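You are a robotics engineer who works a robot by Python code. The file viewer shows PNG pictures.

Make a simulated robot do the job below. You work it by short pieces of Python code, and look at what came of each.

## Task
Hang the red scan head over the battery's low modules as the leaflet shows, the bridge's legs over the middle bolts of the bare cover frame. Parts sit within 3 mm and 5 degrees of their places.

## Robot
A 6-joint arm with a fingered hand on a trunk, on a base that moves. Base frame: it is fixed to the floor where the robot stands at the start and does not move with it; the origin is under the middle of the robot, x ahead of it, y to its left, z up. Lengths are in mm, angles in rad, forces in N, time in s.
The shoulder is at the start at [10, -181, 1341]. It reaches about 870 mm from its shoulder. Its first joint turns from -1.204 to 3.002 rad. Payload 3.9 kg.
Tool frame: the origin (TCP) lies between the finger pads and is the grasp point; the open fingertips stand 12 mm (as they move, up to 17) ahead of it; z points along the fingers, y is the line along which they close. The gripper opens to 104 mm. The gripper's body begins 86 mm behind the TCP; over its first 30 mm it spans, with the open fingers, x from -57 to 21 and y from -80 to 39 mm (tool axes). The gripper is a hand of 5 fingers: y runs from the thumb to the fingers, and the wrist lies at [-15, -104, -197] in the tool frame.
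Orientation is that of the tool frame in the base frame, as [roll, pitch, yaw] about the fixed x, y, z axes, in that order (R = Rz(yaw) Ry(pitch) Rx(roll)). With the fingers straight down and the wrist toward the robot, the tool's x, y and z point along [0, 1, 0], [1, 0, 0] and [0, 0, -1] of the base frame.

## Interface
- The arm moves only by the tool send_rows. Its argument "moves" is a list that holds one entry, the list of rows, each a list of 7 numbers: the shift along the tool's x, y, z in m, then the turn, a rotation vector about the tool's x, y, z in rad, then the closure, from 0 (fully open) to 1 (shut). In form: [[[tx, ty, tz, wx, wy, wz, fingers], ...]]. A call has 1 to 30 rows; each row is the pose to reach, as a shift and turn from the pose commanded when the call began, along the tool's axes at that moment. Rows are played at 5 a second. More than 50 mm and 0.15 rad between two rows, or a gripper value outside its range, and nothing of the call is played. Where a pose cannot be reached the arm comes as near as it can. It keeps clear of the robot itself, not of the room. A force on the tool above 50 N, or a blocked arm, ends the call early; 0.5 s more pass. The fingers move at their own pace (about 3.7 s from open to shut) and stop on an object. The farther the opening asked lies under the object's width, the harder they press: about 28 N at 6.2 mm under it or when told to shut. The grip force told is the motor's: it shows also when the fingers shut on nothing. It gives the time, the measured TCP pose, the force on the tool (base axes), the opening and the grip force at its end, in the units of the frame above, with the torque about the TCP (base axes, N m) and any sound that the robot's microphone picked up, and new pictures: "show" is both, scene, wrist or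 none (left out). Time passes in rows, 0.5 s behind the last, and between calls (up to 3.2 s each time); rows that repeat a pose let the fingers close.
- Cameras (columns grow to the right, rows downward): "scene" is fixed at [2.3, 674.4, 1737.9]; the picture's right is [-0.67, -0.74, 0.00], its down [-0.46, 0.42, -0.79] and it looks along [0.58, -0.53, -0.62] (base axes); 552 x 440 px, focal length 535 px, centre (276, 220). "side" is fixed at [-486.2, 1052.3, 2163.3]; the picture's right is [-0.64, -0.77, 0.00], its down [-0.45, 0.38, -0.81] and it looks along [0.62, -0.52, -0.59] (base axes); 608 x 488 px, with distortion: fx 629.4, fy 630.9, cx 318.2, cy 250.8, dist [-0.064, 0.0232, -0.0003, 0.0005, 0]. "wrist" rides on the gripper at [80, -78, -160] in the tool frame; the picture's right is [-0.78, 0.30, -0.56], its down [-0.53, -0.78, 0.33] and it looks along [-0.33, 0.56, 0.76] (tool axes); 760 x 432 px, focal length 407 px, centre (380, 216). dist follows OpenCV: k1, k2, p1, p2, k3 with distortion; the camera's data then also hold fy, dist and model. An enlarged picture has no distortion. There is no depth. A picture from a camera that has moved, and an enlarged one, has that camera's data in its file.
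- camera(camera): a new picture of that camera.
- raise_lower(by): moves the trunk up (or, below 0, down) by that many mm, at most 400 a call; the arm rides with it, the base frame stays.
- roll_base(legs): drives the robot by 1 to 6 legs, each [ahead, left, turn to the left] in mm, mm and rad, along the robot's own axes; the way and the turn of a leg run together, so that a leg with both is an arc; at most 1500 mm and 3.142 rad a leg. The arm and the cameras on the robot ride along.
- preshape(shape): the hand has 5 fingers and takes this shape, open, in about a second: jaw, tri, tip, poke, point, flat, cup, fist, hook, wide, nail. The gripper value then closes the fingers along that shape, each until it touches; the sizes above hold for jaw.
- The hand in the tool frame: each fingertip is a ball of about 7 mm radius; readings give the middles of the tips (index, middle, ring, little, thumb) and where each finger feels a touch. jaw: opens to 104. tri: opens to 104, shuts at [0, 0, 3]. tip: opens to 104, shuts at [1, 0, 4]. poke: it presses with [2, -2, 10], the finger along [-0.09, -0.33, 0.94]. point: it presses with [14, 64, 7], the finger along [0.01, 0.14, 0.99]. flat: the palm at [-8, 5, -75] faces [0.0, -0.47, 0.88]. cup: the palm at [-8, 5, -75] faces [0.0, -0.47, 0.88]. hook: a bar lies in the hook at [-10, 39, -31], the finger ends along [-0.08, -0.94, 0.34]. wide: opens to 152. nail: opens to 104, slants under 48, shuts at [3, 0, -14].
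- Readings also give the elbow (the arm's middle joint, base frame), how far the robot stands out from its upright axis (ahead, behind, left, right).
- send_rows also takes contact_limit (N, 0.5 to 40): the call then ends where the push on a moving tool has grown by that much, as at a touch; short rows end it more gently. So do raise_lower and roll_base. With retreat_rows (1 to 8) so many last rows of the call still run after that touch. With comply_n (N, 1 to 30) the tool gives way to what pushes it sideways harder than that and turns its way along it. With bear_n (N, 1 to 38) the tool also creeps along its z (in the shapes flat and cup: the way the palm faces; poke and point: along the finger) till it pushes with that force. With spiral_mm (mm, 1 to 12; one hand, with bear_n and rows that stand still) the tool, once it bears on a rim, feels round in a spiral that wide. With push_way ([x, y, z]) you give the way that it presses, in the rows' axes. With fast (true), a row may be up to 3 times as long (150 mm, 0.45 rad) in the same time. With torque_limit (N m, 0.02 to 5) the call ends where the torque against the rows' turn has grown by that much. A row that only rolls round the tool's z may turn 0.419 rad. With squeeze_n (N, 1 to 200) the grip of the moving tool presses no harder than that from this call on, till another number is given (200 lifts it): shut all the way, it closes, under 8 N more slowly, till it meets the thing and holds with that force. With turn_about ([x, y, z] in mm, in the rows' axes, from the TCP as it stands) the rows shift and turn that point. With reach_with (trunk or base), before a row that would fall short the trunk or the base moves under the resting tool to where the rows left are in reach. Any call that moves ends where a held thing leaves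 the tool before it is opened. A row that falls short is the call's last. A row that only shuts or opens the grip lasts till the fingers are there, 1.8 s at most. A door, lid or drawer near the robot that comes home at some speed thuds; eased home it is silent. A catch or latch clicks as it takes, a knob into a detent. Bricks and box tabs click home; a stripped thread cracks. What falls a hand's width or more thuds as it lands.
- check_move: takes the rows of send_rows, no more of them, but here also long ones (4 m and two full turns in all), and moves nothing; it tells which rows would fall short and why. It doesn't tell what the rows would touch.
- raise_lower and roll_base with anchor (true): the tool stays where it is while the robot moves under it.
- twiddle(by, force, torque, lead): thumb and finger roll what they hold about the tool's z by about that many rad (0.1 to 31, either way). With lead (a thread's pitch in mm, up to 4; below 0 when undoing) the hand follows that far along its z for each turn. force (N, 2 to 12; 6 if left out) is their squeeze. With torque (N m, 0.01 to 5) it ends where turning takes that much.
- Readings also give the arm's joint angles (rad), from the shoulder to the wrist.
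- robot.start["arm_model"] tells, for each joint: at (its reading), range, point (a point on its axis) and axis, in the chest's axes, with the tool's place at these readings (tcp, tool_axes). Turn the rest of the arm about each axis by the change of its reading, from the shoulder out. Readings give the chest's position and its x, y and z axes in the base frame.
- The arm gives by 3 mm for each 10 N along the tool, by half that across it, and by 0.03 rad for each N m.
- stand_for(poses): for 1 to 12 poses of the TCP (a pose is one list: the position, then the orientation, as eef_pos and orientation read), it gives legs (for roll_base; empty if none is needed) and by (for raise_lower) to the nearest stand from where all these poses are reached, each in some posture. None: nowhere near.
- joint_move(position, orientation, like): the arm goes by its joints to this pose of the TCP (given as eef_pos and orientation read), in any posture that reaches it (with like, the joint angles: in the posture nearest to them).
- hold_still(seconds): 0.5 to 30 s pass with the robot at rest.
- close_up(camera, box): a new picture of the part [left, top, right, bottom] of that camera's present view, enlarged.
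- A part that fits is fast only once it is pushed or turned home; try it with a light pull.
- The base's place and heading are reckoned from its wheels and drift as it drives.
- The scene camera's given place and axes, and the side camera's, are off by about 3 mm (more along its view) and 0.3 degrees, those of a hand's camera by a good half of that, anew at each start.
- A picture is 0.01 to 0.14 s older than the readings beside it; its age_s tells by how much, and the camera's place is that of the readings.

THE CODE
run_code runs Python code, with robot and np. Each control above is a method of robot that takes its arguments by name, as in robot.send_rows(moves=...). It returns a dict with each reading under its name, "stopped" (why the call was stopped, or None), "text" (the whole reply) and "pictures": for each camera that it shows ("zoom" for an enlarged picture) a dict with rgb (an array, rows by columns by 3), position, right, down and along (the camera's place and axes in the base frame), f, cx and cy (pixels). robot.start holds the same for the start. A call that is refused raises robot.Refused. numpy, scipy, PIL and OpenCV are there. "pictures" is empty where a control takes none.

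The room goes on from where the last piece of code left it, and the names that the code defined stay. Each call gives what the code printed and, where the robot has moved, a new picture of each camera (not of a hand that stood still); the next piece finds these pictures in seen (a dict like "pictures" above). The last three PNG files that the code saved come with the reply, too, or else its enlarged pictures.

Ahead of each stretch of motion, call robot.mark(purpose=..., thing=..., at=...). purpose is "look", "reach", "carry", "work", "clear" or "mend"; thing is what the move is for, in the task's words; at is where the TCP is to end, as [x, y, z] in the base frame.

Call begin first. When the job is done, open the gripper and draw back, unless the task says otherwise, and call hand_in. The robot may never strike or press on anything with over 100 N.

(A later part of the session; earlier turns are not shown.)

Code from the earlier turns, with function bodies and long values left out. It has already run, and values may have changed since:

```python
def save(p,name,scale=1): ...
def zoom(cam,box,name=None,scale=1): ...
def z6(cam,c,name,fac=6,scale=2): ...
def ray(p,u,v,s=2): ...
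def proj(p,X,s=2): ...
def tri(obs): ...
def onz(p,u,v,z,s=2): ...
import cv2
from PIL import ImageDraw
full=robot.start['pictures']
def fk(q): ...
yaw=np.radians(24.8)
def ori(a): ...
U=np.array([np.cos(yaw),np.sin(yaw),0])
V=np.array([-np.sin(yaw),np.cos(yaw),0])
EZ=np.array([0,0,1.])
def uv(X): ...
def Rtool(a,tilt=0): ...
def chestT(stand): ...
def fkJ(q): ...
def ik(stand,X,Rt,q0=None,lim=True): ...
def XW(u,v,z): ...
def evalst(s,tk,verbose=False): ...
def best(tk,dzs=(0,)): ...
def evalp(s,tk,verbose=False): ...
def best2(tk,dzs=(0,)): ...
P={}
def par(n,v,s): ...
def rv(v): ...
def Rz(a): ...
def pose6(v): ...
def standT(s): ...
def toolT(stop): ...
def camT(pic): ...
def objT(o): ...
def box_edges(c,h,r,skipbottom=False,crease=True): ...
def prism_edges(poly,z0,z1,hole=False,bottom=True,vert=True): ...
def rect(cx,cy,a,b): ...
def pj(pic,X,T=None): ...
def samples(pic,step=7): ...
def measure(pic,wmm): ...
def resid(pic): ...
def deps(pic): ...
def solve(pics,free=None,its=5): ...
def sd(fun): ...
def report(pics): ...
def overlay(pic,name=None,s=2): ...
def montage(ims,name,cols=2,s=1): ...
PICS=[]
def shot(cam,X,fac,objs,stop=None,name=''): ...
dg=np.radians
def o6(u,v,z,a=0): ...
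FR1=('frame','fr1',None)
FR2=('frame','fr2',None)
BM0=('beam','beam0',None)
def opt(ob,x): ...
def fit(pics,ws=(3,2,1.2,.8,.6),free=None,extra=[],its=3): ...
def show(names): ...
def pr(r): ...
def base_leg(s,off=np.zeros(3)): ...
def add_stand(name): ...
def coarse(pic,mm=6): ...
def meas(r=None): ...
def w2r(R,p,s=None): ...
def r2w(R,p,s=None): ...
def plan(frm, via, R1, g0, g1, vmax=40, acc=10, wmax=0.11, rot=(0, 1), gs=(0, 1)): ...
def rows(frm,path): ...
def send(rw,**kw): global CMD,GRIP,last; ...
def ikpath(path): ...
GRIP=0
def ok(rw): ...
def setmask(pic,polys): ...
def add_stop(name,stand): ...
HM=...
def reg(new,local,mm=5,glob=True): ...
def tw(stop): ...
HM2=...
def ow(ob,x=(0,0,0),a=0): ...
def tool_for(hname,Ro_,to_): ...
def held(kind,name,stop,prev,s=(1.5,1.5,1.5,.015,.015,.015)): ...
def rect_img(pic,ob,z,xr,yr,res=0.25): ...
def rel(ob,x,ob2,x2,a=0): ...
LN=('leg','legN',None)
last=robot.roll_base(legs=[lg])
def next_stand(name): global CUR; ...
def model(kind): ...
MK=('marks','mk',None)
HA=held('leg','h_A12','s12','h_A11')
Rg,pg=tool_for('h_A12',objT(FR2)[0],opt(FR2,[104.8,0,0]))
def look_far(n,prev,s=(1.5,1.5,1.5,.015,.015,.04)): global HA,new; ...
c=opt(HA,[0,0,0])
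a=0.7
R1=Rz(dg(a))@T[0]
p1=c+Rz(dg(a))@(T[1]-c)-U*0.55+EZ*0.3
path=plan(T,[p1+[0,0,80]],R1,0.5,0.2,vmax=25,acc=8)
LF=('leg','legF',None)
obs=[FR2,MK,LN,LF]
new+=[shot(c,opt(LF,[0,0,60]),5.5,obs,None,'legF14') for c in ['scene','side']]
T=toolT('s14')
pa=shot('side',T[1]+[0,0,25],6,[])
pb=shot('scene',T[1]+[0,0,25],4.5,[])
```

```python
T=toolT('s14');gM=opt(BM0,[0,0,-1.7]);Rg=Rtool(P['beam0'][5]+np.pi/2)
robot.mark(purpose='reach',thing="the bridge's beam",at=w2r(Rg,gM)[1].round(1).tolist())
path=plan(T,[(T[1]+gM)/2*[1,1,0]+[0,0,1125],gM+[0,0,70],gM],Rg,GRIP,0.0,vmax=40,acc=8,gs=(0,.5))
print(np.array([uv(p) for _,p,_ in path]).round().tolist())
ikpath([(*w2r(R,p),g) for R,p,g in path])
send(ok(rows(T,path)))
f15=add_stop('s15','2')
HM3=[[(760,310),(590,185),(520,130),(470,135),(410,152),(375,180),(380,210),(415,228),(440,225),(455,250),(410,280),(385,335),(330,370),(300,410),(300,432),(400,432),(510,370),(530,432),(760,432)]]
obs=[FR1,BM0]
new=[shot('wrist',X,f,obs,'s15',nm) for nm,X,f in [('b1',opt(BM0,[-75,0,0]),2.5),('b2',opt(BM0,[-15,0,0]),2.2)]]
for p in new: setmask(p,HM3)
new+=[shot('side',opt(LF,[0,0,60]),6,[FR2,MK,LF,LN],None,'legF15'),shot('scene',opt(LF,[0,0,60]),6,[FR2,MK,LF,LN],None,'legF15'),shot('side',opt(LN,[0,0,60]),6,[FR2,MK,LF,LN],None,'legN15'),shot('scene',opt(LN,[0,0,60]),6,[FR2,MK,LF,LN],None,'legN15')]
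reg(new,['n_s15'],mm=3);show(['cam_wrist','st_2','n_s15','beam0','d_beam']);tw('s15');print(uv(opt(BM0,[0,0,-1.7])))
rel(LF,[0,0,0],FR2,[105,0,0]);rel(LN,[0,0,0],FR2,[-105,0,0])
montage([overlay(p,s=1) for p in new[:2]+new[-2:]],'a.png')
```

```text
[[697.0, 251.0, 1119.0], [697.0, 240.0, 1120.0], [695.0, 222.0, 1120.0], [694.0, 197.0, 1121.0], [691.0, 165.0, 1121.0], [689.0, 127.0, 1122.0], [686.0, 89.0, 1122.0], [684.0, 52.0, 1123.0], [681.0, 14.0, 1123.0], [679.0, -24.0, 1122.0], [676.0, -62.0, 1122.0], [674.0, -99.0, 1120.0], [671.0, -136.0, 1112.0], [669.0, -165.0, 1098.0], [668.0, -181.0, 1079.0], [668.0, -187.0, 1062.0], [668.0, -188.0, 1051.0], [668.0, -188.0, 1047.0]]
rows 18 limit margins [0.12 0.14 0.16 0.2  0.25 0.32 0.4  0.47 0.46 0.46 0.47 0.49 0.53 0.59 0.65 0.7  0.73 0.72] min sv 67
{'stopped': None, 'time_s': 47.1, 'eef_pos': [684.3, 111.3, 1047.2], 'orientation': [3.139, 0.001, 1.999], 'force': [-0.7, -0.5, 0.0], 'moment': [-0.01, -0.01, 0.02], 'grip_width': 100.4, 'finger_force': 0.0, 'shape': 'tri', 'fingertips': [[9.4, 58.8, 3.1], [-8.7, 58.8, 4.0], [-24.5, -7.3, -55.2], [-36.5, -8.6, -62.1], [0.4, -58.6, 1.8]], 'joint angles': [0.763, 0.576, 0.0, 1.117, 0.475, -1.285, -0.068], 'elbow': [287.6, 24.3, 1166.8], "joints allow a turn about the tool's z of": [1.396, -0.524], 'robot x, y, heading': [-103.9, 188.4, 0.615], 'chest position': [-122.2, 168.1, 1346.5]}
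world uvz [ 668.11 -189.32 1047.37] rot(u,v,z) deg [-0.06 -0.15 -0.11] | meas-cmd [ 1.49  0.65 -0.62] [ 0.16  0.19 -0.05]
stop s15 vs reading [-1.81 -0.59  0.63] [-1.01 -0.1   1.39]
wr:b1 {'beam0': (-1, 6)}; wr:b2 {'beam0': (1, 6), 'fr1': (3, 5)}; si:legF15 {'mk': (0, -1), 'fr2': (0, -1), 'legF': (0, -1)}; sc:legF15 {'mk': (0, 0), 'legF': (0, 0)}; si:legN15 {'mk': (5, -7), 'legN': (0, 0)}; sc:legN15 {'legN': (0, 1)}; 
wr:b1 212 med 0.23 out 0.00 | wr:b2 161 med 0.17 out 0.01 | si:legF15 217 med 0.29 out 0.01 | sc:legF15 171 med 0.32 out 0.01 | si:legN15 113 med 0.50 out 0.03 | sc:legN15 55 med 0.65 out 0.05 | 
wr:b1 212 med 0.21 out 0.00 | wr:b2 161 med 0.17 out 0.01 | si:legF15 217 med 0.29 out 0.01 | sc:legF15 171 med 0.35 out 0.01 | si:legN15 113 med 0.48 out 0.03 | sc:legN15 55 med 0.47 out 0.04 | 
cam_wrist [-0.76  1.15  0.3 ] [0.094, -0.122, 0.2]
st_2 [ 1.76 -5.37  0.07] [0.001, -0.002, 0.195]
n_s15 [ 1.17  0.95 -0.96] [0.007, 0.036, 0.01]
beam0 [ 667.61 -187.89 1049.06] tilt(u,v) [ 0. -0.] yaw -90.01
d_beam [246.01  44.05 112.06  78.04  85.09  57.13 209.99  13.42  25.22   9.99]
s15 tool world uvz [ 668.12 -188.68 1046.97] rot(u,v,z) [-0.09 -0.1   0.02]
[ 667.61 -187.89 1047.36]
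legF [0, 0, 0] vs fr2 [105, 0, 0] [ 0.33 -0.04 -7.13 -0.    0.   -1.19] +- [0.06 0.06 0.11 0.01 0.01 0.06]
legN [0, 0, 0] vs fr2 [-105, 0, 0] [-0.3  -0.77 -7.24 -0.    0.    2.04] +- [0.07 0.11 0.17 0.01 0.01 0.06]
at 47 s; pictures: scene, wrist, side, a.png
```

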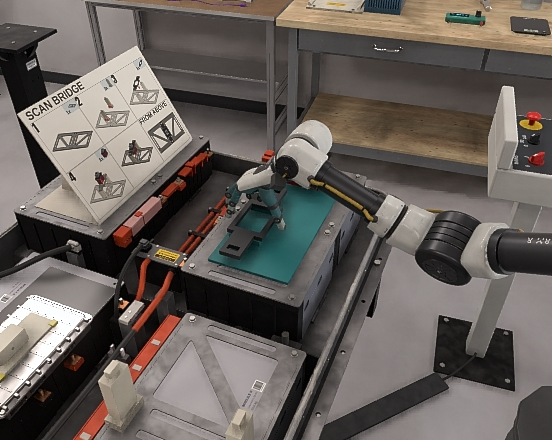

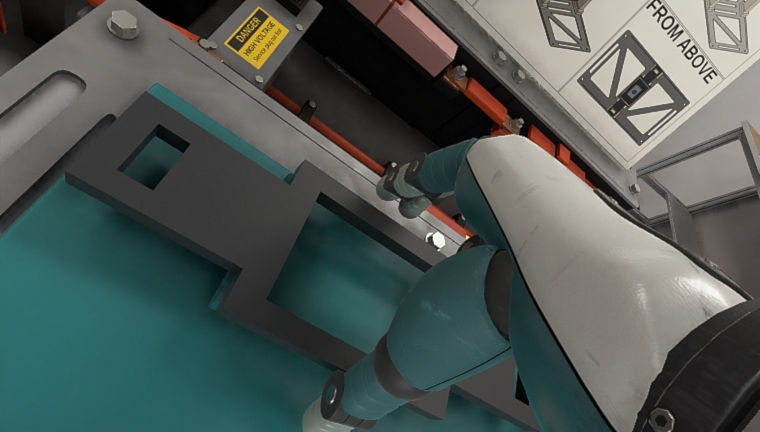

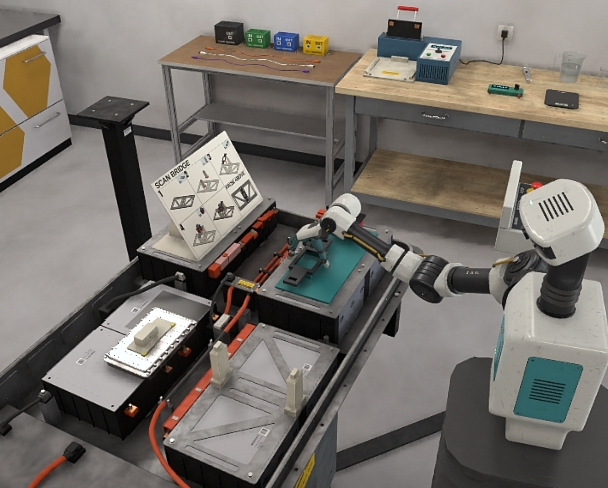

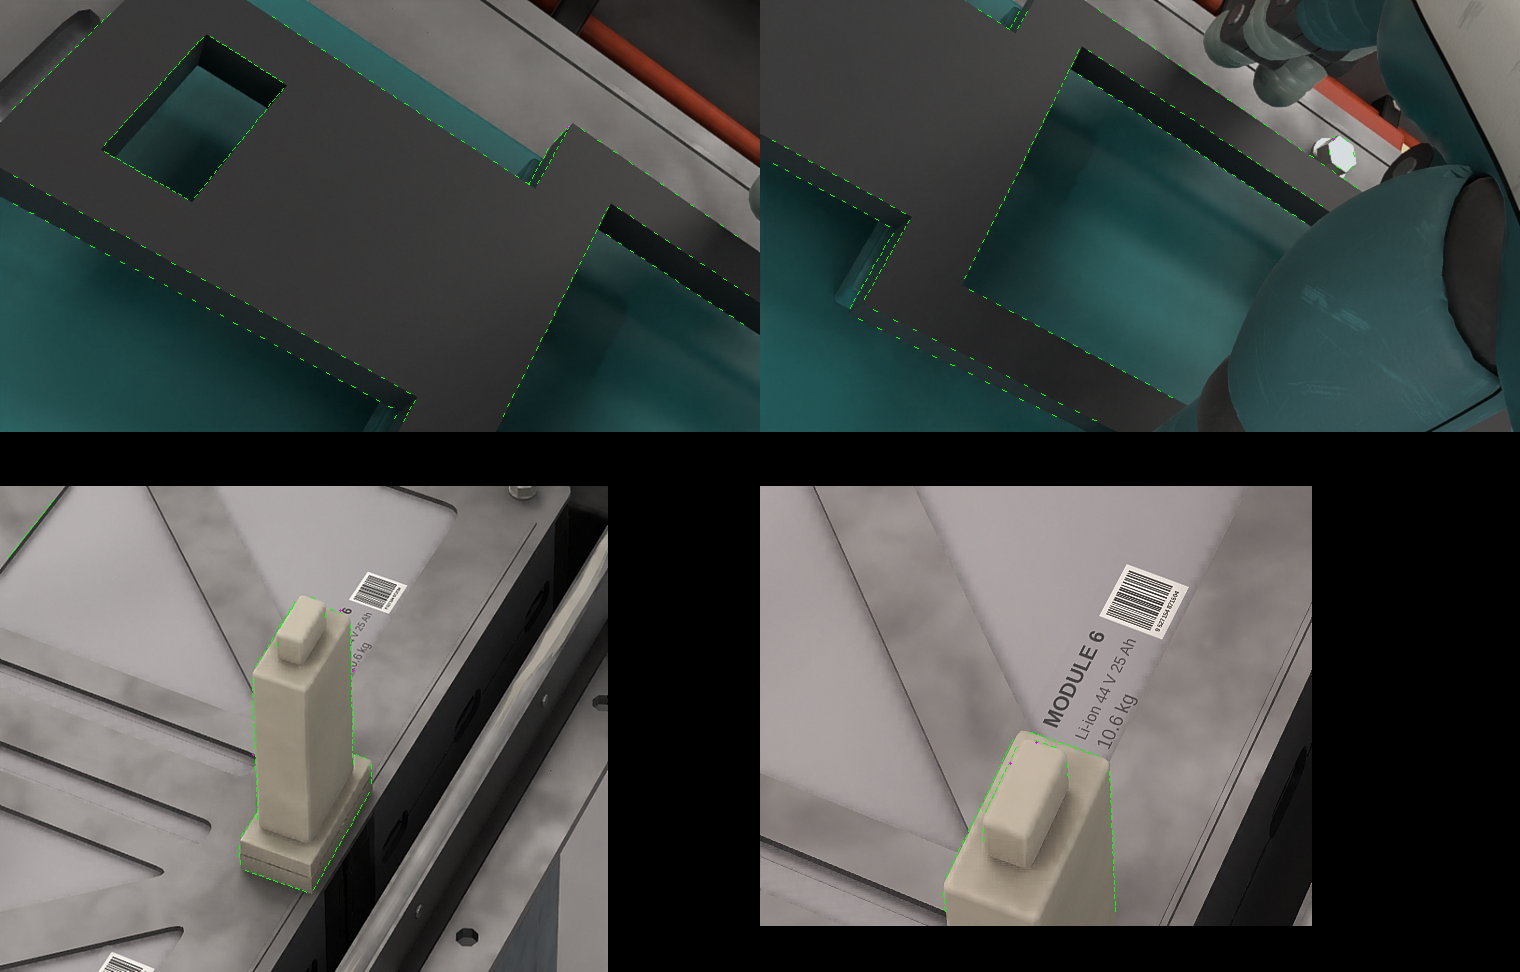

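```python
send([[0,0,0,0,0,0,0.16],[0,0,0,0,0,0,0.38],[0,0,0,0,0,0,0.38]],squeeze_n=20)
f16=add_stop('s16','2')
par('h_M16',[-0.5,0.8,2.1,0,0,-np.pi/2],[5,5,5,.05,.05,.05]);HBm=('beam','h_M16','s16')
HM4=[[(760,310),(590,185),(520,130),(470,135),(410,152),(365,195),(368,222),(410,240),(440,225),(455,250),(410,280),(385,340),(330,365),(305,400),(310,422),(400,432),(510,370),(530,432),(760,432)]]
obs=[FR1,HBm]
new=[shot('wrist',X,f,obs,'s16',nm) for nm,X,f in [('b1',opt(HBm,[-75,0,0]),2.5),('b2',opt(HBm,[-15,0,0]),2.2),('fl',opt(FR1,[105,217,0]),6)]]
for p in new: setmask(p,HM4)
new+=[shot(c,opt(HBm,[-80,0,0]),6,obs,None,'beam16') for c in ['scene','side']]
reg(new,['n_s16','h_M16'],mm=5);show(['n_s16','h_M16']);tw('s16');ow(HBm,a=-np.pi/2)
montage([overlay(p,s=1) for p in new[:2]+new[-2:]],'a.png')
```

```text
{'stopped': None, 'time_s': 48.9, 'eef_pos': [684.7, 111.1, 1046.1], 'orientation': [3.139, 0.003, 1.998], 'force': [-0.2, 0.3, -0.2], 'mean force': [0.01, 0.01, 0.02], 'moment': [0.0, 0.01, 0.0], 'grip_width': 82.7, 'finger_force': 20.5, 'shape': 'tri', 'fingertips': [[9.4, 43.8, 3.5], [-8.8, 45.2, 4.6], [-23.2, -6.8, -62.6], [-36.3, -6.9, -69.3], [-0.3, -42.8, 4.9]], 'touch': [[7.8, 39.6, 4.0], [-8.5, 39.7, 4.3], None, None, [-0.5, -37.8, 2.0]], 'joint angles': [0.761, 0.574, 0.0, 1.119, 0.473, -1.285, -0.068], 'elbow': [289.9, 23.5, 1168.3], "joints allow a turn about the tool's z of": [1.396, -0.524], 'robot x, y, heading': [-103.9, 188.4, 0.615], 'chest position': [-121.9, 168.2, 1346.5]}
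world uvz [ 668.83 -189.62 1046.19] rot(u,v,z) deg [-0.17 -0.15 -0.13] | meas-cmd [ 1.77  0.3  -1.72] [ 0.05  0.19 -0.11]
stop s16 vs reading [-1.03  2.04  0.82] [-1.47  1.75  3.28]
wr:b1 {'h_M16': (8, -10)}; wr:b2 {'h_M16': (8, -4), 'fr1': (0, -4)}; wr:fl {'fr1': (-9, -16)}; sc:beam16 {'h_M16': (1, -7), 'fr1': (0, 1)}; si:beam16 {'h_M16': (0, -4), 'fr1': (0, 0)}; 
wr:b1 212 med 0.22 out 0.00 | wr:b2 157 med 0.19 out 0.01 | wr:fl 65 med 0.38 out 0.00 | sc:beam16 280 med 0.33 out 0.03 | si:beam16 251 med 0.36 out 0.02 | 
wr:b1 212 med 0.21 out 0.00 | wr:b2 157 med 0.19 out 0.01 | wr:fl 65 med 0.39 out 0.00 | sc:beam16 280 med 0.31 out 0.03 | si:beam16 251 med 0.34 out 0.02 | 
n_s16 [-0.08 -0.95 -0.71] [0.098, 0.032, -0.05]
h_M16 [0.93 0.38 3.72] [  0.48   0.99 -89.69]
s16 tool world uvz [ 668.14 -188.28 1046.26] rot(u,v,z) [-0.1  -0.04 -0.  ]
h_M16 world [ 669.08 -187.9  1049.97] rot(u,v,z) [0.38 0.95 0.3 ]
at 49 s; pictures: scene, wrist, side, a.png
```

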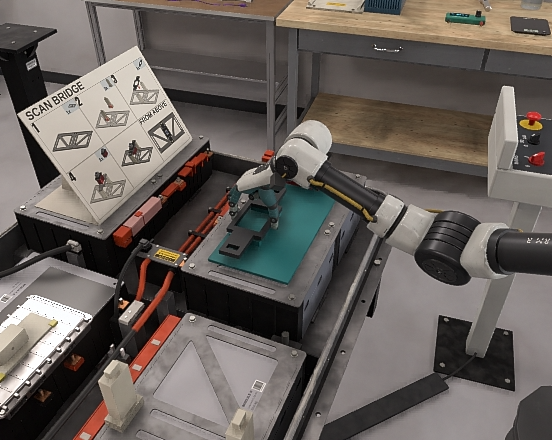

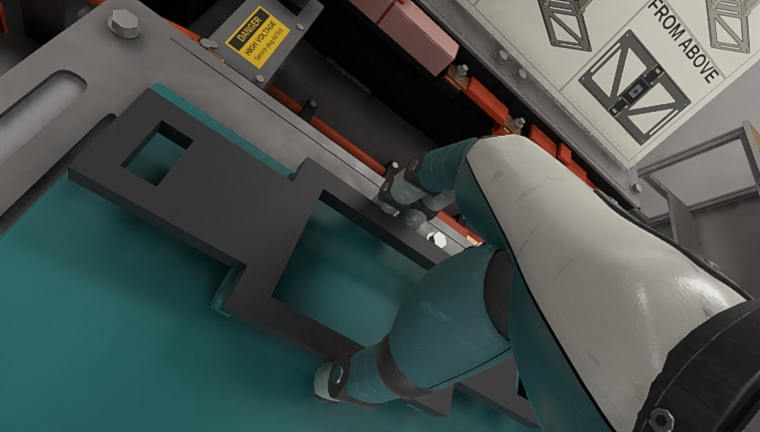

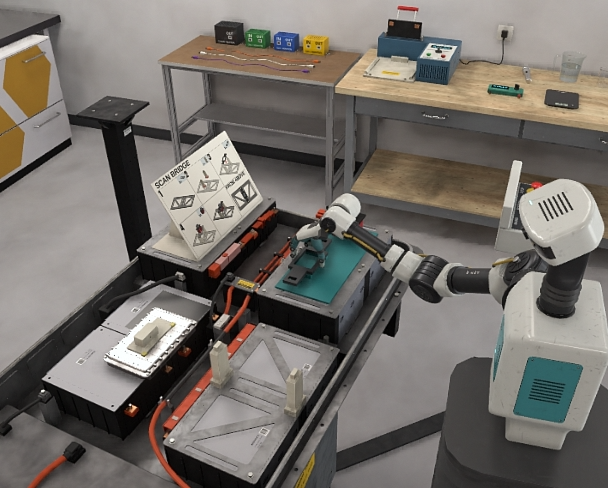

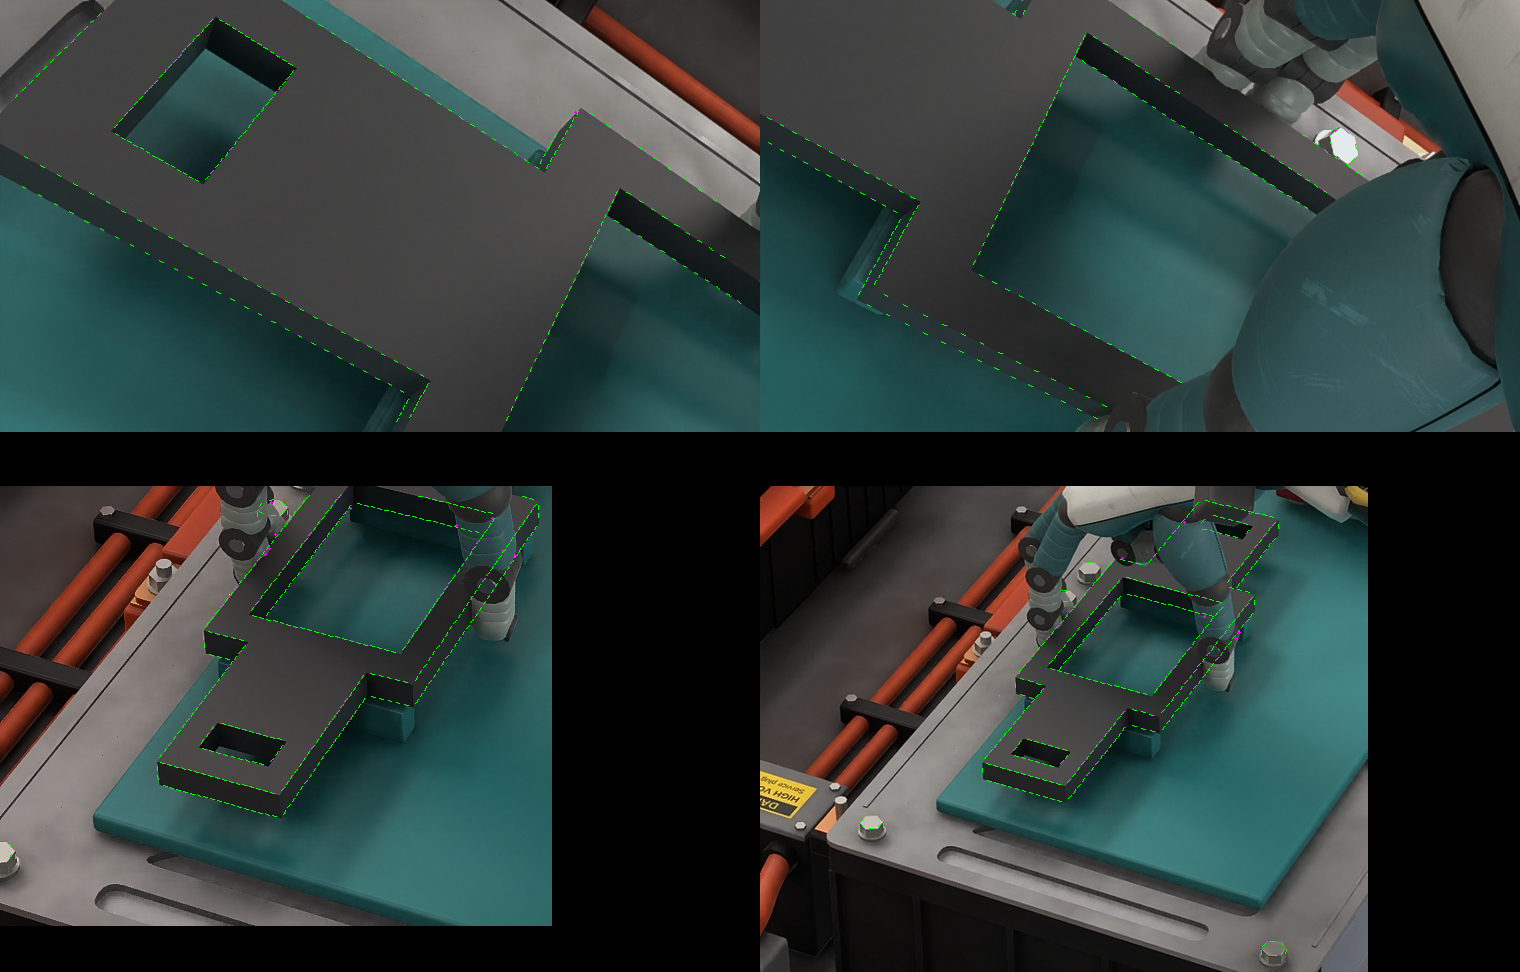

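```python
T=toolT('s16')
def beam_goal(h,tilt,yw,du=0,dv=0):
    # near hole's lower rim h above the near tenon's top; far end raised by tilt (deg)
    R=Rz(yaw+dg(yw))@rv([0,-dg(tilt),0]);c=opt(LN,[0,0,125.5+h])+U*du+V*dv
    return R,c-R@np.array([-105,0,-10.])
Rg,pg=tool_for('h_M16',*beam_goal(14,1.6,1.4))
robot.mark(purpose='carry',thing="the bridge's beam",at=w2r(*tool_for('h_M16',*beam_goal(-15,0,0.2)))[1].round(1).tolist())
path=plan(T,[T[1]+[0,0,55],XW(635,40,1118),pg+[0,0,26],pg],Rg,GRIP,GRIP,vmax=32,acc=6,wmax=0.125,rot=(0.04,0.95))
print(np.array([uv(p) for _,p,_ in path]).round().tolist())
ikpath([(*w2r(R,p),g) for R,p,g in path])
ok(rows(T,path+[(Rg,pg-[0,0,35],GRIP)]))
send(rows(T,path));
```

```text
[[668.0, -188.0, 1049.0], [668.0, -187.0, 1056.0], [667.0, -183.0, 1067.0], [666.0, -173.0, 1080.0], [663.0, -155.0, 1092.0], [660.0, -131.0, 1101.0], [656.0, -105.0, 1106.0], [652.0, -79.0, 1109.0], [649.0, -53.0, 1111.0], [645.0, -27.0, 1113.0], [641.0, -2.0, 1115.0], [636.0, 24.0, 1116.0], [632.0, 50.0, 1118.0], [628.0, 76.0, 1119.0], [623.0, 102.0, 1120.0], [618.0, 128.0, 1121.0], [614.0, 154.0, 1122.0], [609.0, 180.0, 1122.0], [604.0, 205.0, 1121.0], [600.0, 226.0, 1119.0], [597.0, 243.0, 1114.0], [595.0, 253.0, 1108.0], [594.0, 256.0, 1102.0], [594.0, 256.0, 1100.0]]
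rows 24 limit margins [0.73 0.71 0.68 0.64 0.59 0.54 0.5  0.46 0.42 0.38 0.35 0.3  0.26 0.22 0.19 0.15 0.13 0.11 0.1  0.1  0.11 0.13 0.09 0.14] min sv 67
{'stopped': None, 'time_s': 54.1, 'eef_pos': [432.3, 484.5, 1100.9], 'orientation': [3.124, 0.037, -2.697], 'force': [0.2, 0.0, -1.6], 'moment': [0.01, -0.01, -0.01], 'grip_width': 80.8, 'finger_force': 20.0, 'shape': 'tri', 'fingertips': [[8.1, 44.1, 3.9], [-8.5, 43.9, 4.0], [-25.7, -5.4, -64.9], [-36.9, -5.6, -70.7], [-0.2, -44.0, 4.2]], 'touch': [[8.5, 39.7, 4.4], [-8.5, 38.6, 4.1], None, None, [-0.1, -39.2, 2.8]], 'joint angles': [0.983, -0.119, 0.0, 1.164, 0.588, -1.862, -1.063], 'elbow': [225.8, 247.4, 1189.4], "joints allow a turn about the tool's z of": [0.873, -0.524], 'robot x, y, heading': [-103.9, 188.4, 0.615], 'chest position': [-121.5, 170.6, 1345.5]}
world uvz [ 594.79  254.86 1100.95] rot(u,v,z) deg [-0.86 -2.47 90.86] | meas-cmd [1.75 0.12 1.  ] [ 0.13  0.26 -0.2 ]
at 54 s; pictures: scene, wrist, side
```

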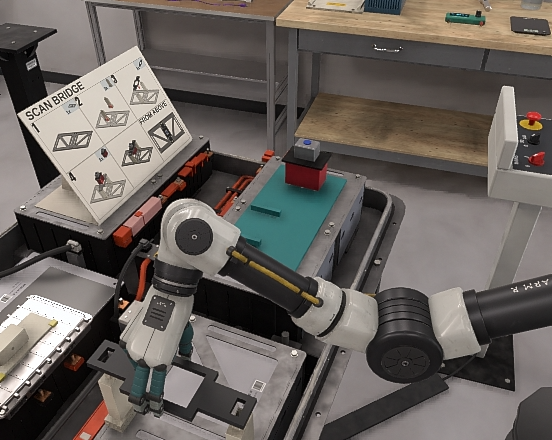

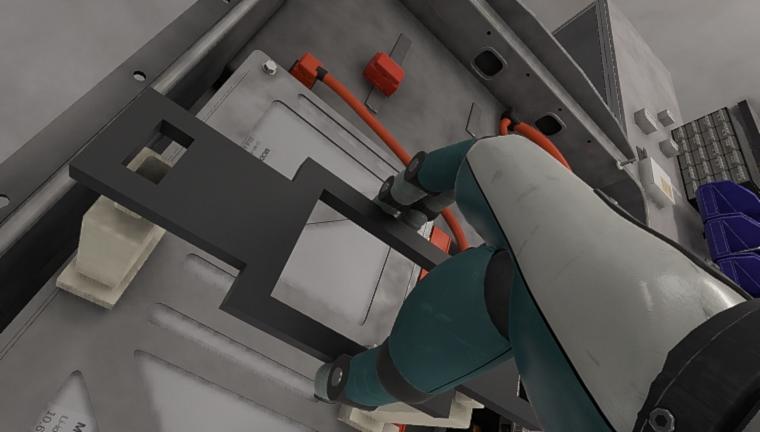

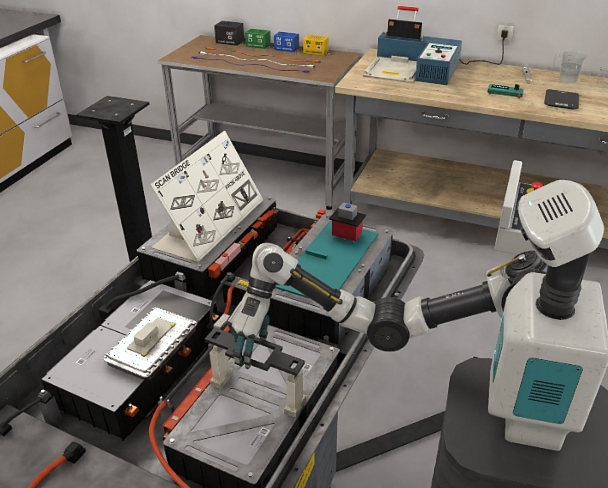

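```python
HM5=[[(760,310),(590,185),(520,130),(470,135),(410,152),(368,195),(372,212),(415,232),(445,222),(455,250),(410,280),(385,340),(335,352),(310,372),(312,402),(370,412),(425,408),(510,370),(530,432),(760,432)]]
def look_beam(n,prev,s=(1.5,1.5,1.5,.015,.015,.015),mm=3,newlegs=False):
    global HBm,new,LN,LF
    st='s%d'%n;add_stop(st,'2');HBm=held('beam','h_M%d'%n,st,prev,s);loc=['n_'+st,HBm[1]]
    if newlegs:
        par('legN%d'%n,P[LN[1]],[.3,.3,.1,.004,.004,.02]);LN=('leg','legN%d'%n,None)
        par('legF%d'%n,P[LF[1]],[.3,.3,.1,.004,.004,.02]);LF=('leg','legF%d'%n,None);loc+=[LN[1],LF[1]]
    obs=[FR2,LN,LF,HBm]
    new=[shot('wrist',X,f,obs,st,nm) for nm,X,f in [('hole',opt(HBm,[-103,-3,-8]),3.2),('b2',opt(HBm,[-45,0,0]),2.2),('legN',opt(LN,[0,0,45]),3.2),('legF',opt(LF,[0,0,60]),4),('nl',opt(FR2,[-105,217,0]),6)]]
    for p in new: setmask(p,HM5)
    for c in ['scene','side']:
        for nm,L in [('N',LN),('F',LF)]:
            p=shot(c,opt(L,[0,0,85]),6,obs,None,'beam%s%d'%(nm,n));new.append(p)
            R,t=toolT(st);F={'p':full[c],'cam':c};pts=np.array([[x,y,z] for x in (-22,22) for y,z in [(35,12),(56,12),(60,-40)]]+[[x,y,z] for x in (-52,22) for y,z in [(42,-50),(-30,-130),(30,-100)]]+[[x,-55,12] for x in (-10,10)])
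            q=pj(p,pts@R.T+t)[0];m=np.zeros(p['p']['rgb'].shape[:2],np.uint8);cv2.fillConvexPoly(m,cv2.convexHull(q.astype(np.int32)),1);p['mask']=m>0
    reg(new,loc,mm=mm);show(['cam_wrist','n_'+st,prev,HBm[1],'d_beam']);tw(st)
    rel(HBm,[-105,0,-10],LN,[0,0,125.5]);rel(HBm,[105,0,-10],LF,[0,0,125.5])
    rel(LN,[0,0,0],FR2,[-105,0,0]);rel(LF,[0,0,0],FR2,[105,0,0])
    montage([overlay(p,s=1) for p in new[:4]],'a.png');montage([overlay(p,s=1) for p in new[-4:]],'b.png')
look_beam(17,'h_M16')
```

```text
stop s17 vs reading [-2.36 -0.02 -0.68] [-0.66 -1.37  0.96]
wr:hole {'legN': (-17, -2), 'h_M17': (3, -5)}; wr:b2 {'legN': (-7, 1), 'h_M17': (0, -1)}; wr:legN {'legN': (-13, 2), 'h_M17': (1, -6)}; wr:legF {'legF': (-8, 4), 'h_M17': (2, 8)}; wr:nl {'fr2': (-13, -2)}; sc:beamN17 {'legN': (0, 1), 'h_M17': (-9, 2)}; sc:beamF17 {'legF': (0, 0), 'h_M17': (-6, -6)}; si:beamN17 {'fr2': (-1, 0), 'legN': (0, 0), 'h_M17': (-6, 1)}; si:beamF17 {'legF': (-1, 0), 'h_M17': (-4, -3)}; 
wr:hole 183 med 0.39 out 0.04 | wr:b2 256 med 0.38 out 0.01 | wr:legN 168 med 0.32 out 0.00 | wr:legF 124 med 0.54 out 0.00 | wr:nl 24 med 0.43 out 0.00 | sc:beamN17 267 med 0.46 out 0.00 | sc:beamF17 161 med 0.26 out 0.00 | si:beamN17 256 med 0.37 out 0.02 | si:beamF17 184 med 0.40 out 0.02 | 
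wr:hole 183 med 0.30 out 0.04 | wr:b2 256 med 0.27 out 0.01 | wr:legN 168 med 0.20 out 0.00 | wr:legF 124 med 0.33 out 0.00 | wr:nl 24 med 0.29 out 0.00 | sc:beamN17 267 med 0.24 out 0.00 | sc:beamF17 161 med 0.22 out 0.00 | si:beamN17 256 med 0.24 out 0.02 | si:beamF17 184 med 0.36 out 0.02 | 
cam_wrist [-0.56  1.39  0.27] [0.12, -0.136, 0.188]
n_s17 [ 0.88  1.11 -0.13] [0.074, 0.078, 0.023]
h_M16 [0.86 0.19 3.79] [  0.48   0.99 -89.67]
h_M17 [0.52 0.24 4.37] [  0.19   1.39 -90.26]
d_beam [246.03  44.04 112.04  78.02  85.11  57.14 209.99  13.46  25.25   9.99]
s17 tool world uvz [ 594.1   256.68 1100.16] rot(u,v,z) [-0.84 -2.51 90.91]
h_M17 [-105, 0, -10] vs legN [0, 0, 125.5] [ 0.07  1.41 14.61 -0.29 -1.95 -1.38] +- [0.02 0.03 0.06 0.04 0.02 0.05]
h_M17 [105, 0, -10] vs legF [0, 0, 125.5] [-0.71  3.05 21.53 -0.35 -1.95  1.78] +- [0.05 0.04 0.08 0.04 0.02 0.05]
legN [0, 0, 0] vs fr2 [-105, 0, 0] [-0.2  -0.87 -7.47 -0.   -0.    2.03] +- [0.04 0.05 0.08 0.01 0.01 0.05]
legF [0, 0, 0] vs fr2 [105, 0, 0] [ 0.43 -0.12 -7.26 -0.    0.   -1.13] +- [0.04 0.04 0.07 0.01 0.01 0.05]
at 54 s; pictures: a.png, b.png
```

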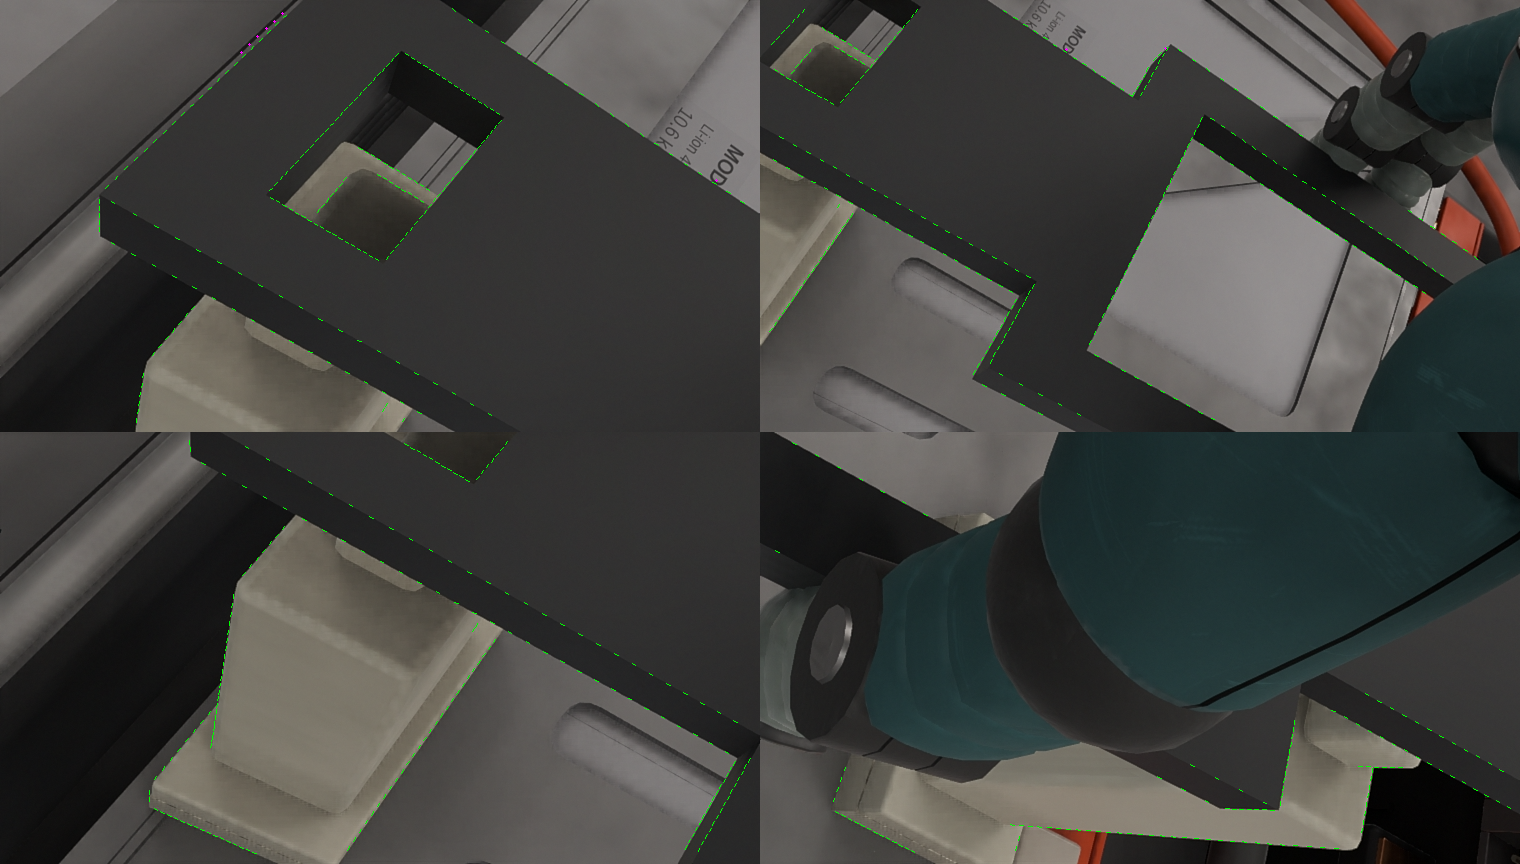

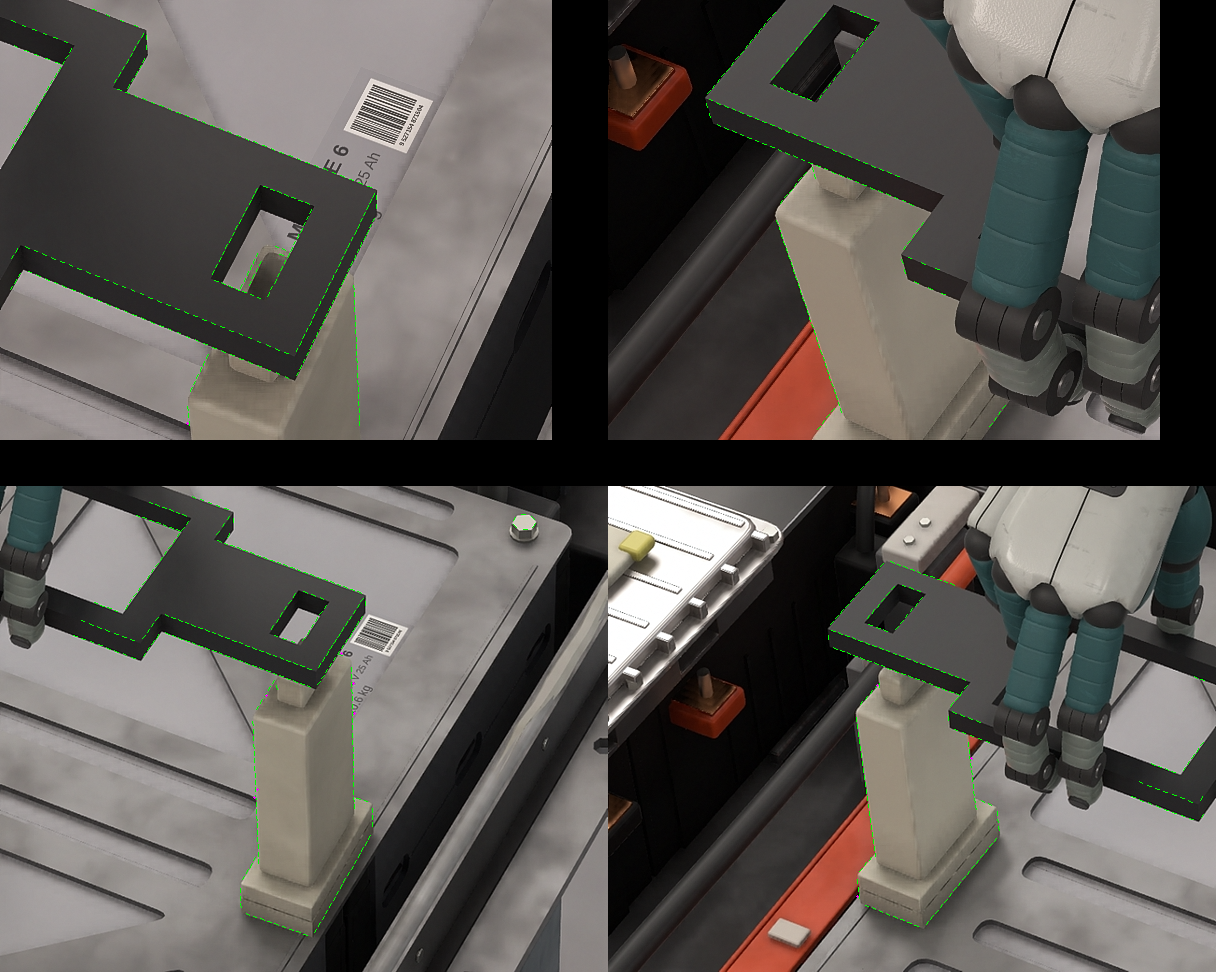

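```python
T=toolT('s17')
Rg,pg=tool_for('h_M17',*beam_goal(1.5,1.8,0.9))
path=[(Rg,pg+[0,0,z],GRIP) for z in [10,5,1.5,0]]
send(ok(rows(T,path)));look_beam(18,'h_M17',(.5,.5,.5,.005,.005,.005))
```

```text
{'stopped': None, 'time_s': 55.3, 'eef_pos': [431.2, 483.1, 1087.3], 'orientation': [3.122, 0.035, -2.69], 'force': [-0.6, -0.3, -1.2], 'moment': [0.01, 0.01, -0.02], 'grip_width': 80.5, 'finger_force': 19.5, 'shape': 'tri', 'fingertips': [[8.1, 44.1, 3.9], [-8.5, 43.9, 4.0], [-25.7, -5.4, -64.9], [-36.9, -5.6, -70.7], [-1.1, -43.5, 4.8]], 'touch': [[7.6, 39.1, 4.1], [-9.4, 39.4, 4.1], None, None, [0.2, -39.1, 2.9]], 'joint angles': [0.967, -0.115, 0.0, 1.15, 0.59, -1.843, -1.087], 'elbow': [224.3, 240.3, 1185.1], "joints allow a turn about the tool's z of": [0.873, -0.524], 'robot x, y, heading': [-103.9, 188.4, 0.615], 'chest position': [-121.7, 170.7, 1345.5]}
world uvz [ 593.41  254.26 1087.37] rot(u,v,z) deg [-0.67 -2.47 91.24] | meas-cmd [0.16 0.33 0.78] [-0.1   0.22 -0.06]
stop s18 vs reading [-2.08  0.35  0.4 ] [-0.56 -0.86  1.45]
wr:hole {'h_M18': (0, 1), 'legN': (-17, -11)}; wr:b2 {'h_M18': (2, 2), 'legN': (-6, -5)}; wr:legN {'h_M18': (-5, 0), 'legN': (-16, -6)}; wr:legF {'h_M18': (2, -4), 'legF': (-8, 0)}; wr:nl {'fr2': (-9, -10)}; sc:beamN18 {'h_M18': (-9, -9), 'legN': (0, 1)}; sc:beamF18 {'h_M18': (-12, 10), 'legF': (0, 0)}; si:beamN18 {'h_M18': (-6, -4), 'fr2': (0, -1), 'legN': (0, 0)}; si:beamF18 {'h_M18': (-7, 5), 'legF': (-1, 0)}; 
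wr:hole 145 med 0.21 out 0.01 | wr:b2 229 med 0.26 out 0.00 | wr:legN 167 med 0.22 out 0.01 | wr:legF 123 med 0.26 out 0.00 | wr:nl 24 med 0.33 out 0.00 | sc:beamN18 275 med 0.18 out 0.00 | sc:beamF18 183 med 0.29 out 0.01 | si:beamN18 253 med 0.17 out 0.02 | si:beamF18 181 med 0.40 out 0.01 | 
wr:hole 145 med 0.17 out 0.01 | wr:b2 229 med 0.24 out 0.00 | wr:legN 167 med 0.19 out 0.01 | wr:legF 123 med 0.22 out 0.00 | wr:nl 24 med 0.24 out 0.00 | sc:beamN18 275 med 0.16 out 0.00 | sc:beamF18 183 med 0.26 out 0.01 | si:beamN18 253 med 0.17 out 0.02 | si:beamF18 181 med 0.34 out 0.01 | 
cam_wrist [-0.64  1.5   0.18] [0.12, -0.118, 0.181]
n_s18 [ 1.4   1.16 -0.65] [0.031, -0.021, 0.099]
h_M17 [0.39 0.23 4.36] [  0.17   1.38 -90.26]
h_M18 [ 0.56 -0.36  4.34] [  1.27   1.72 -89.55]
d_beam [246.03  44.04 112.03  78.02  85.12  57.15 209.98  13.47  25.26   9.99]
s18 tool world uvz [ 593.68  256.02 1087.08] rot(u,v,z) [-0.74 -2.5  91.41]
h_M18 [-105, 0, -10] vs legN [0, 0, 125.5] [ 0.11 -1.5   3.61 -0.61 -0.81 -0.18] +- [0.03 0.04 0.07 0.03 0.02 0.04]
h_M18 [105, 0, -10] vs legF [0, 0, 125.5] [-0.67  4.61  6.32 -0.63 -0.8   2.96] +- [0.04 0.03 0.07 0.03 0.02 0.05]
legN [0, 0, 0] vs fr2 [-105, 0, 0] [-0.18 -0.87 -7.48 -0.01 -0.    2.04] +- [0.03 0.04 0.07 0.01 0.01 0.04]
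legF [0, 0, 0] vs fr2 [105, 0, 0] [ 0.46 -0.14 -7.27 -0.    0.   -1.09] +- [0.04 0.03 0.06 0.01 0.01 0.05]
at 55 s; pictures: scene, wrist, side, a.png, b.png
```

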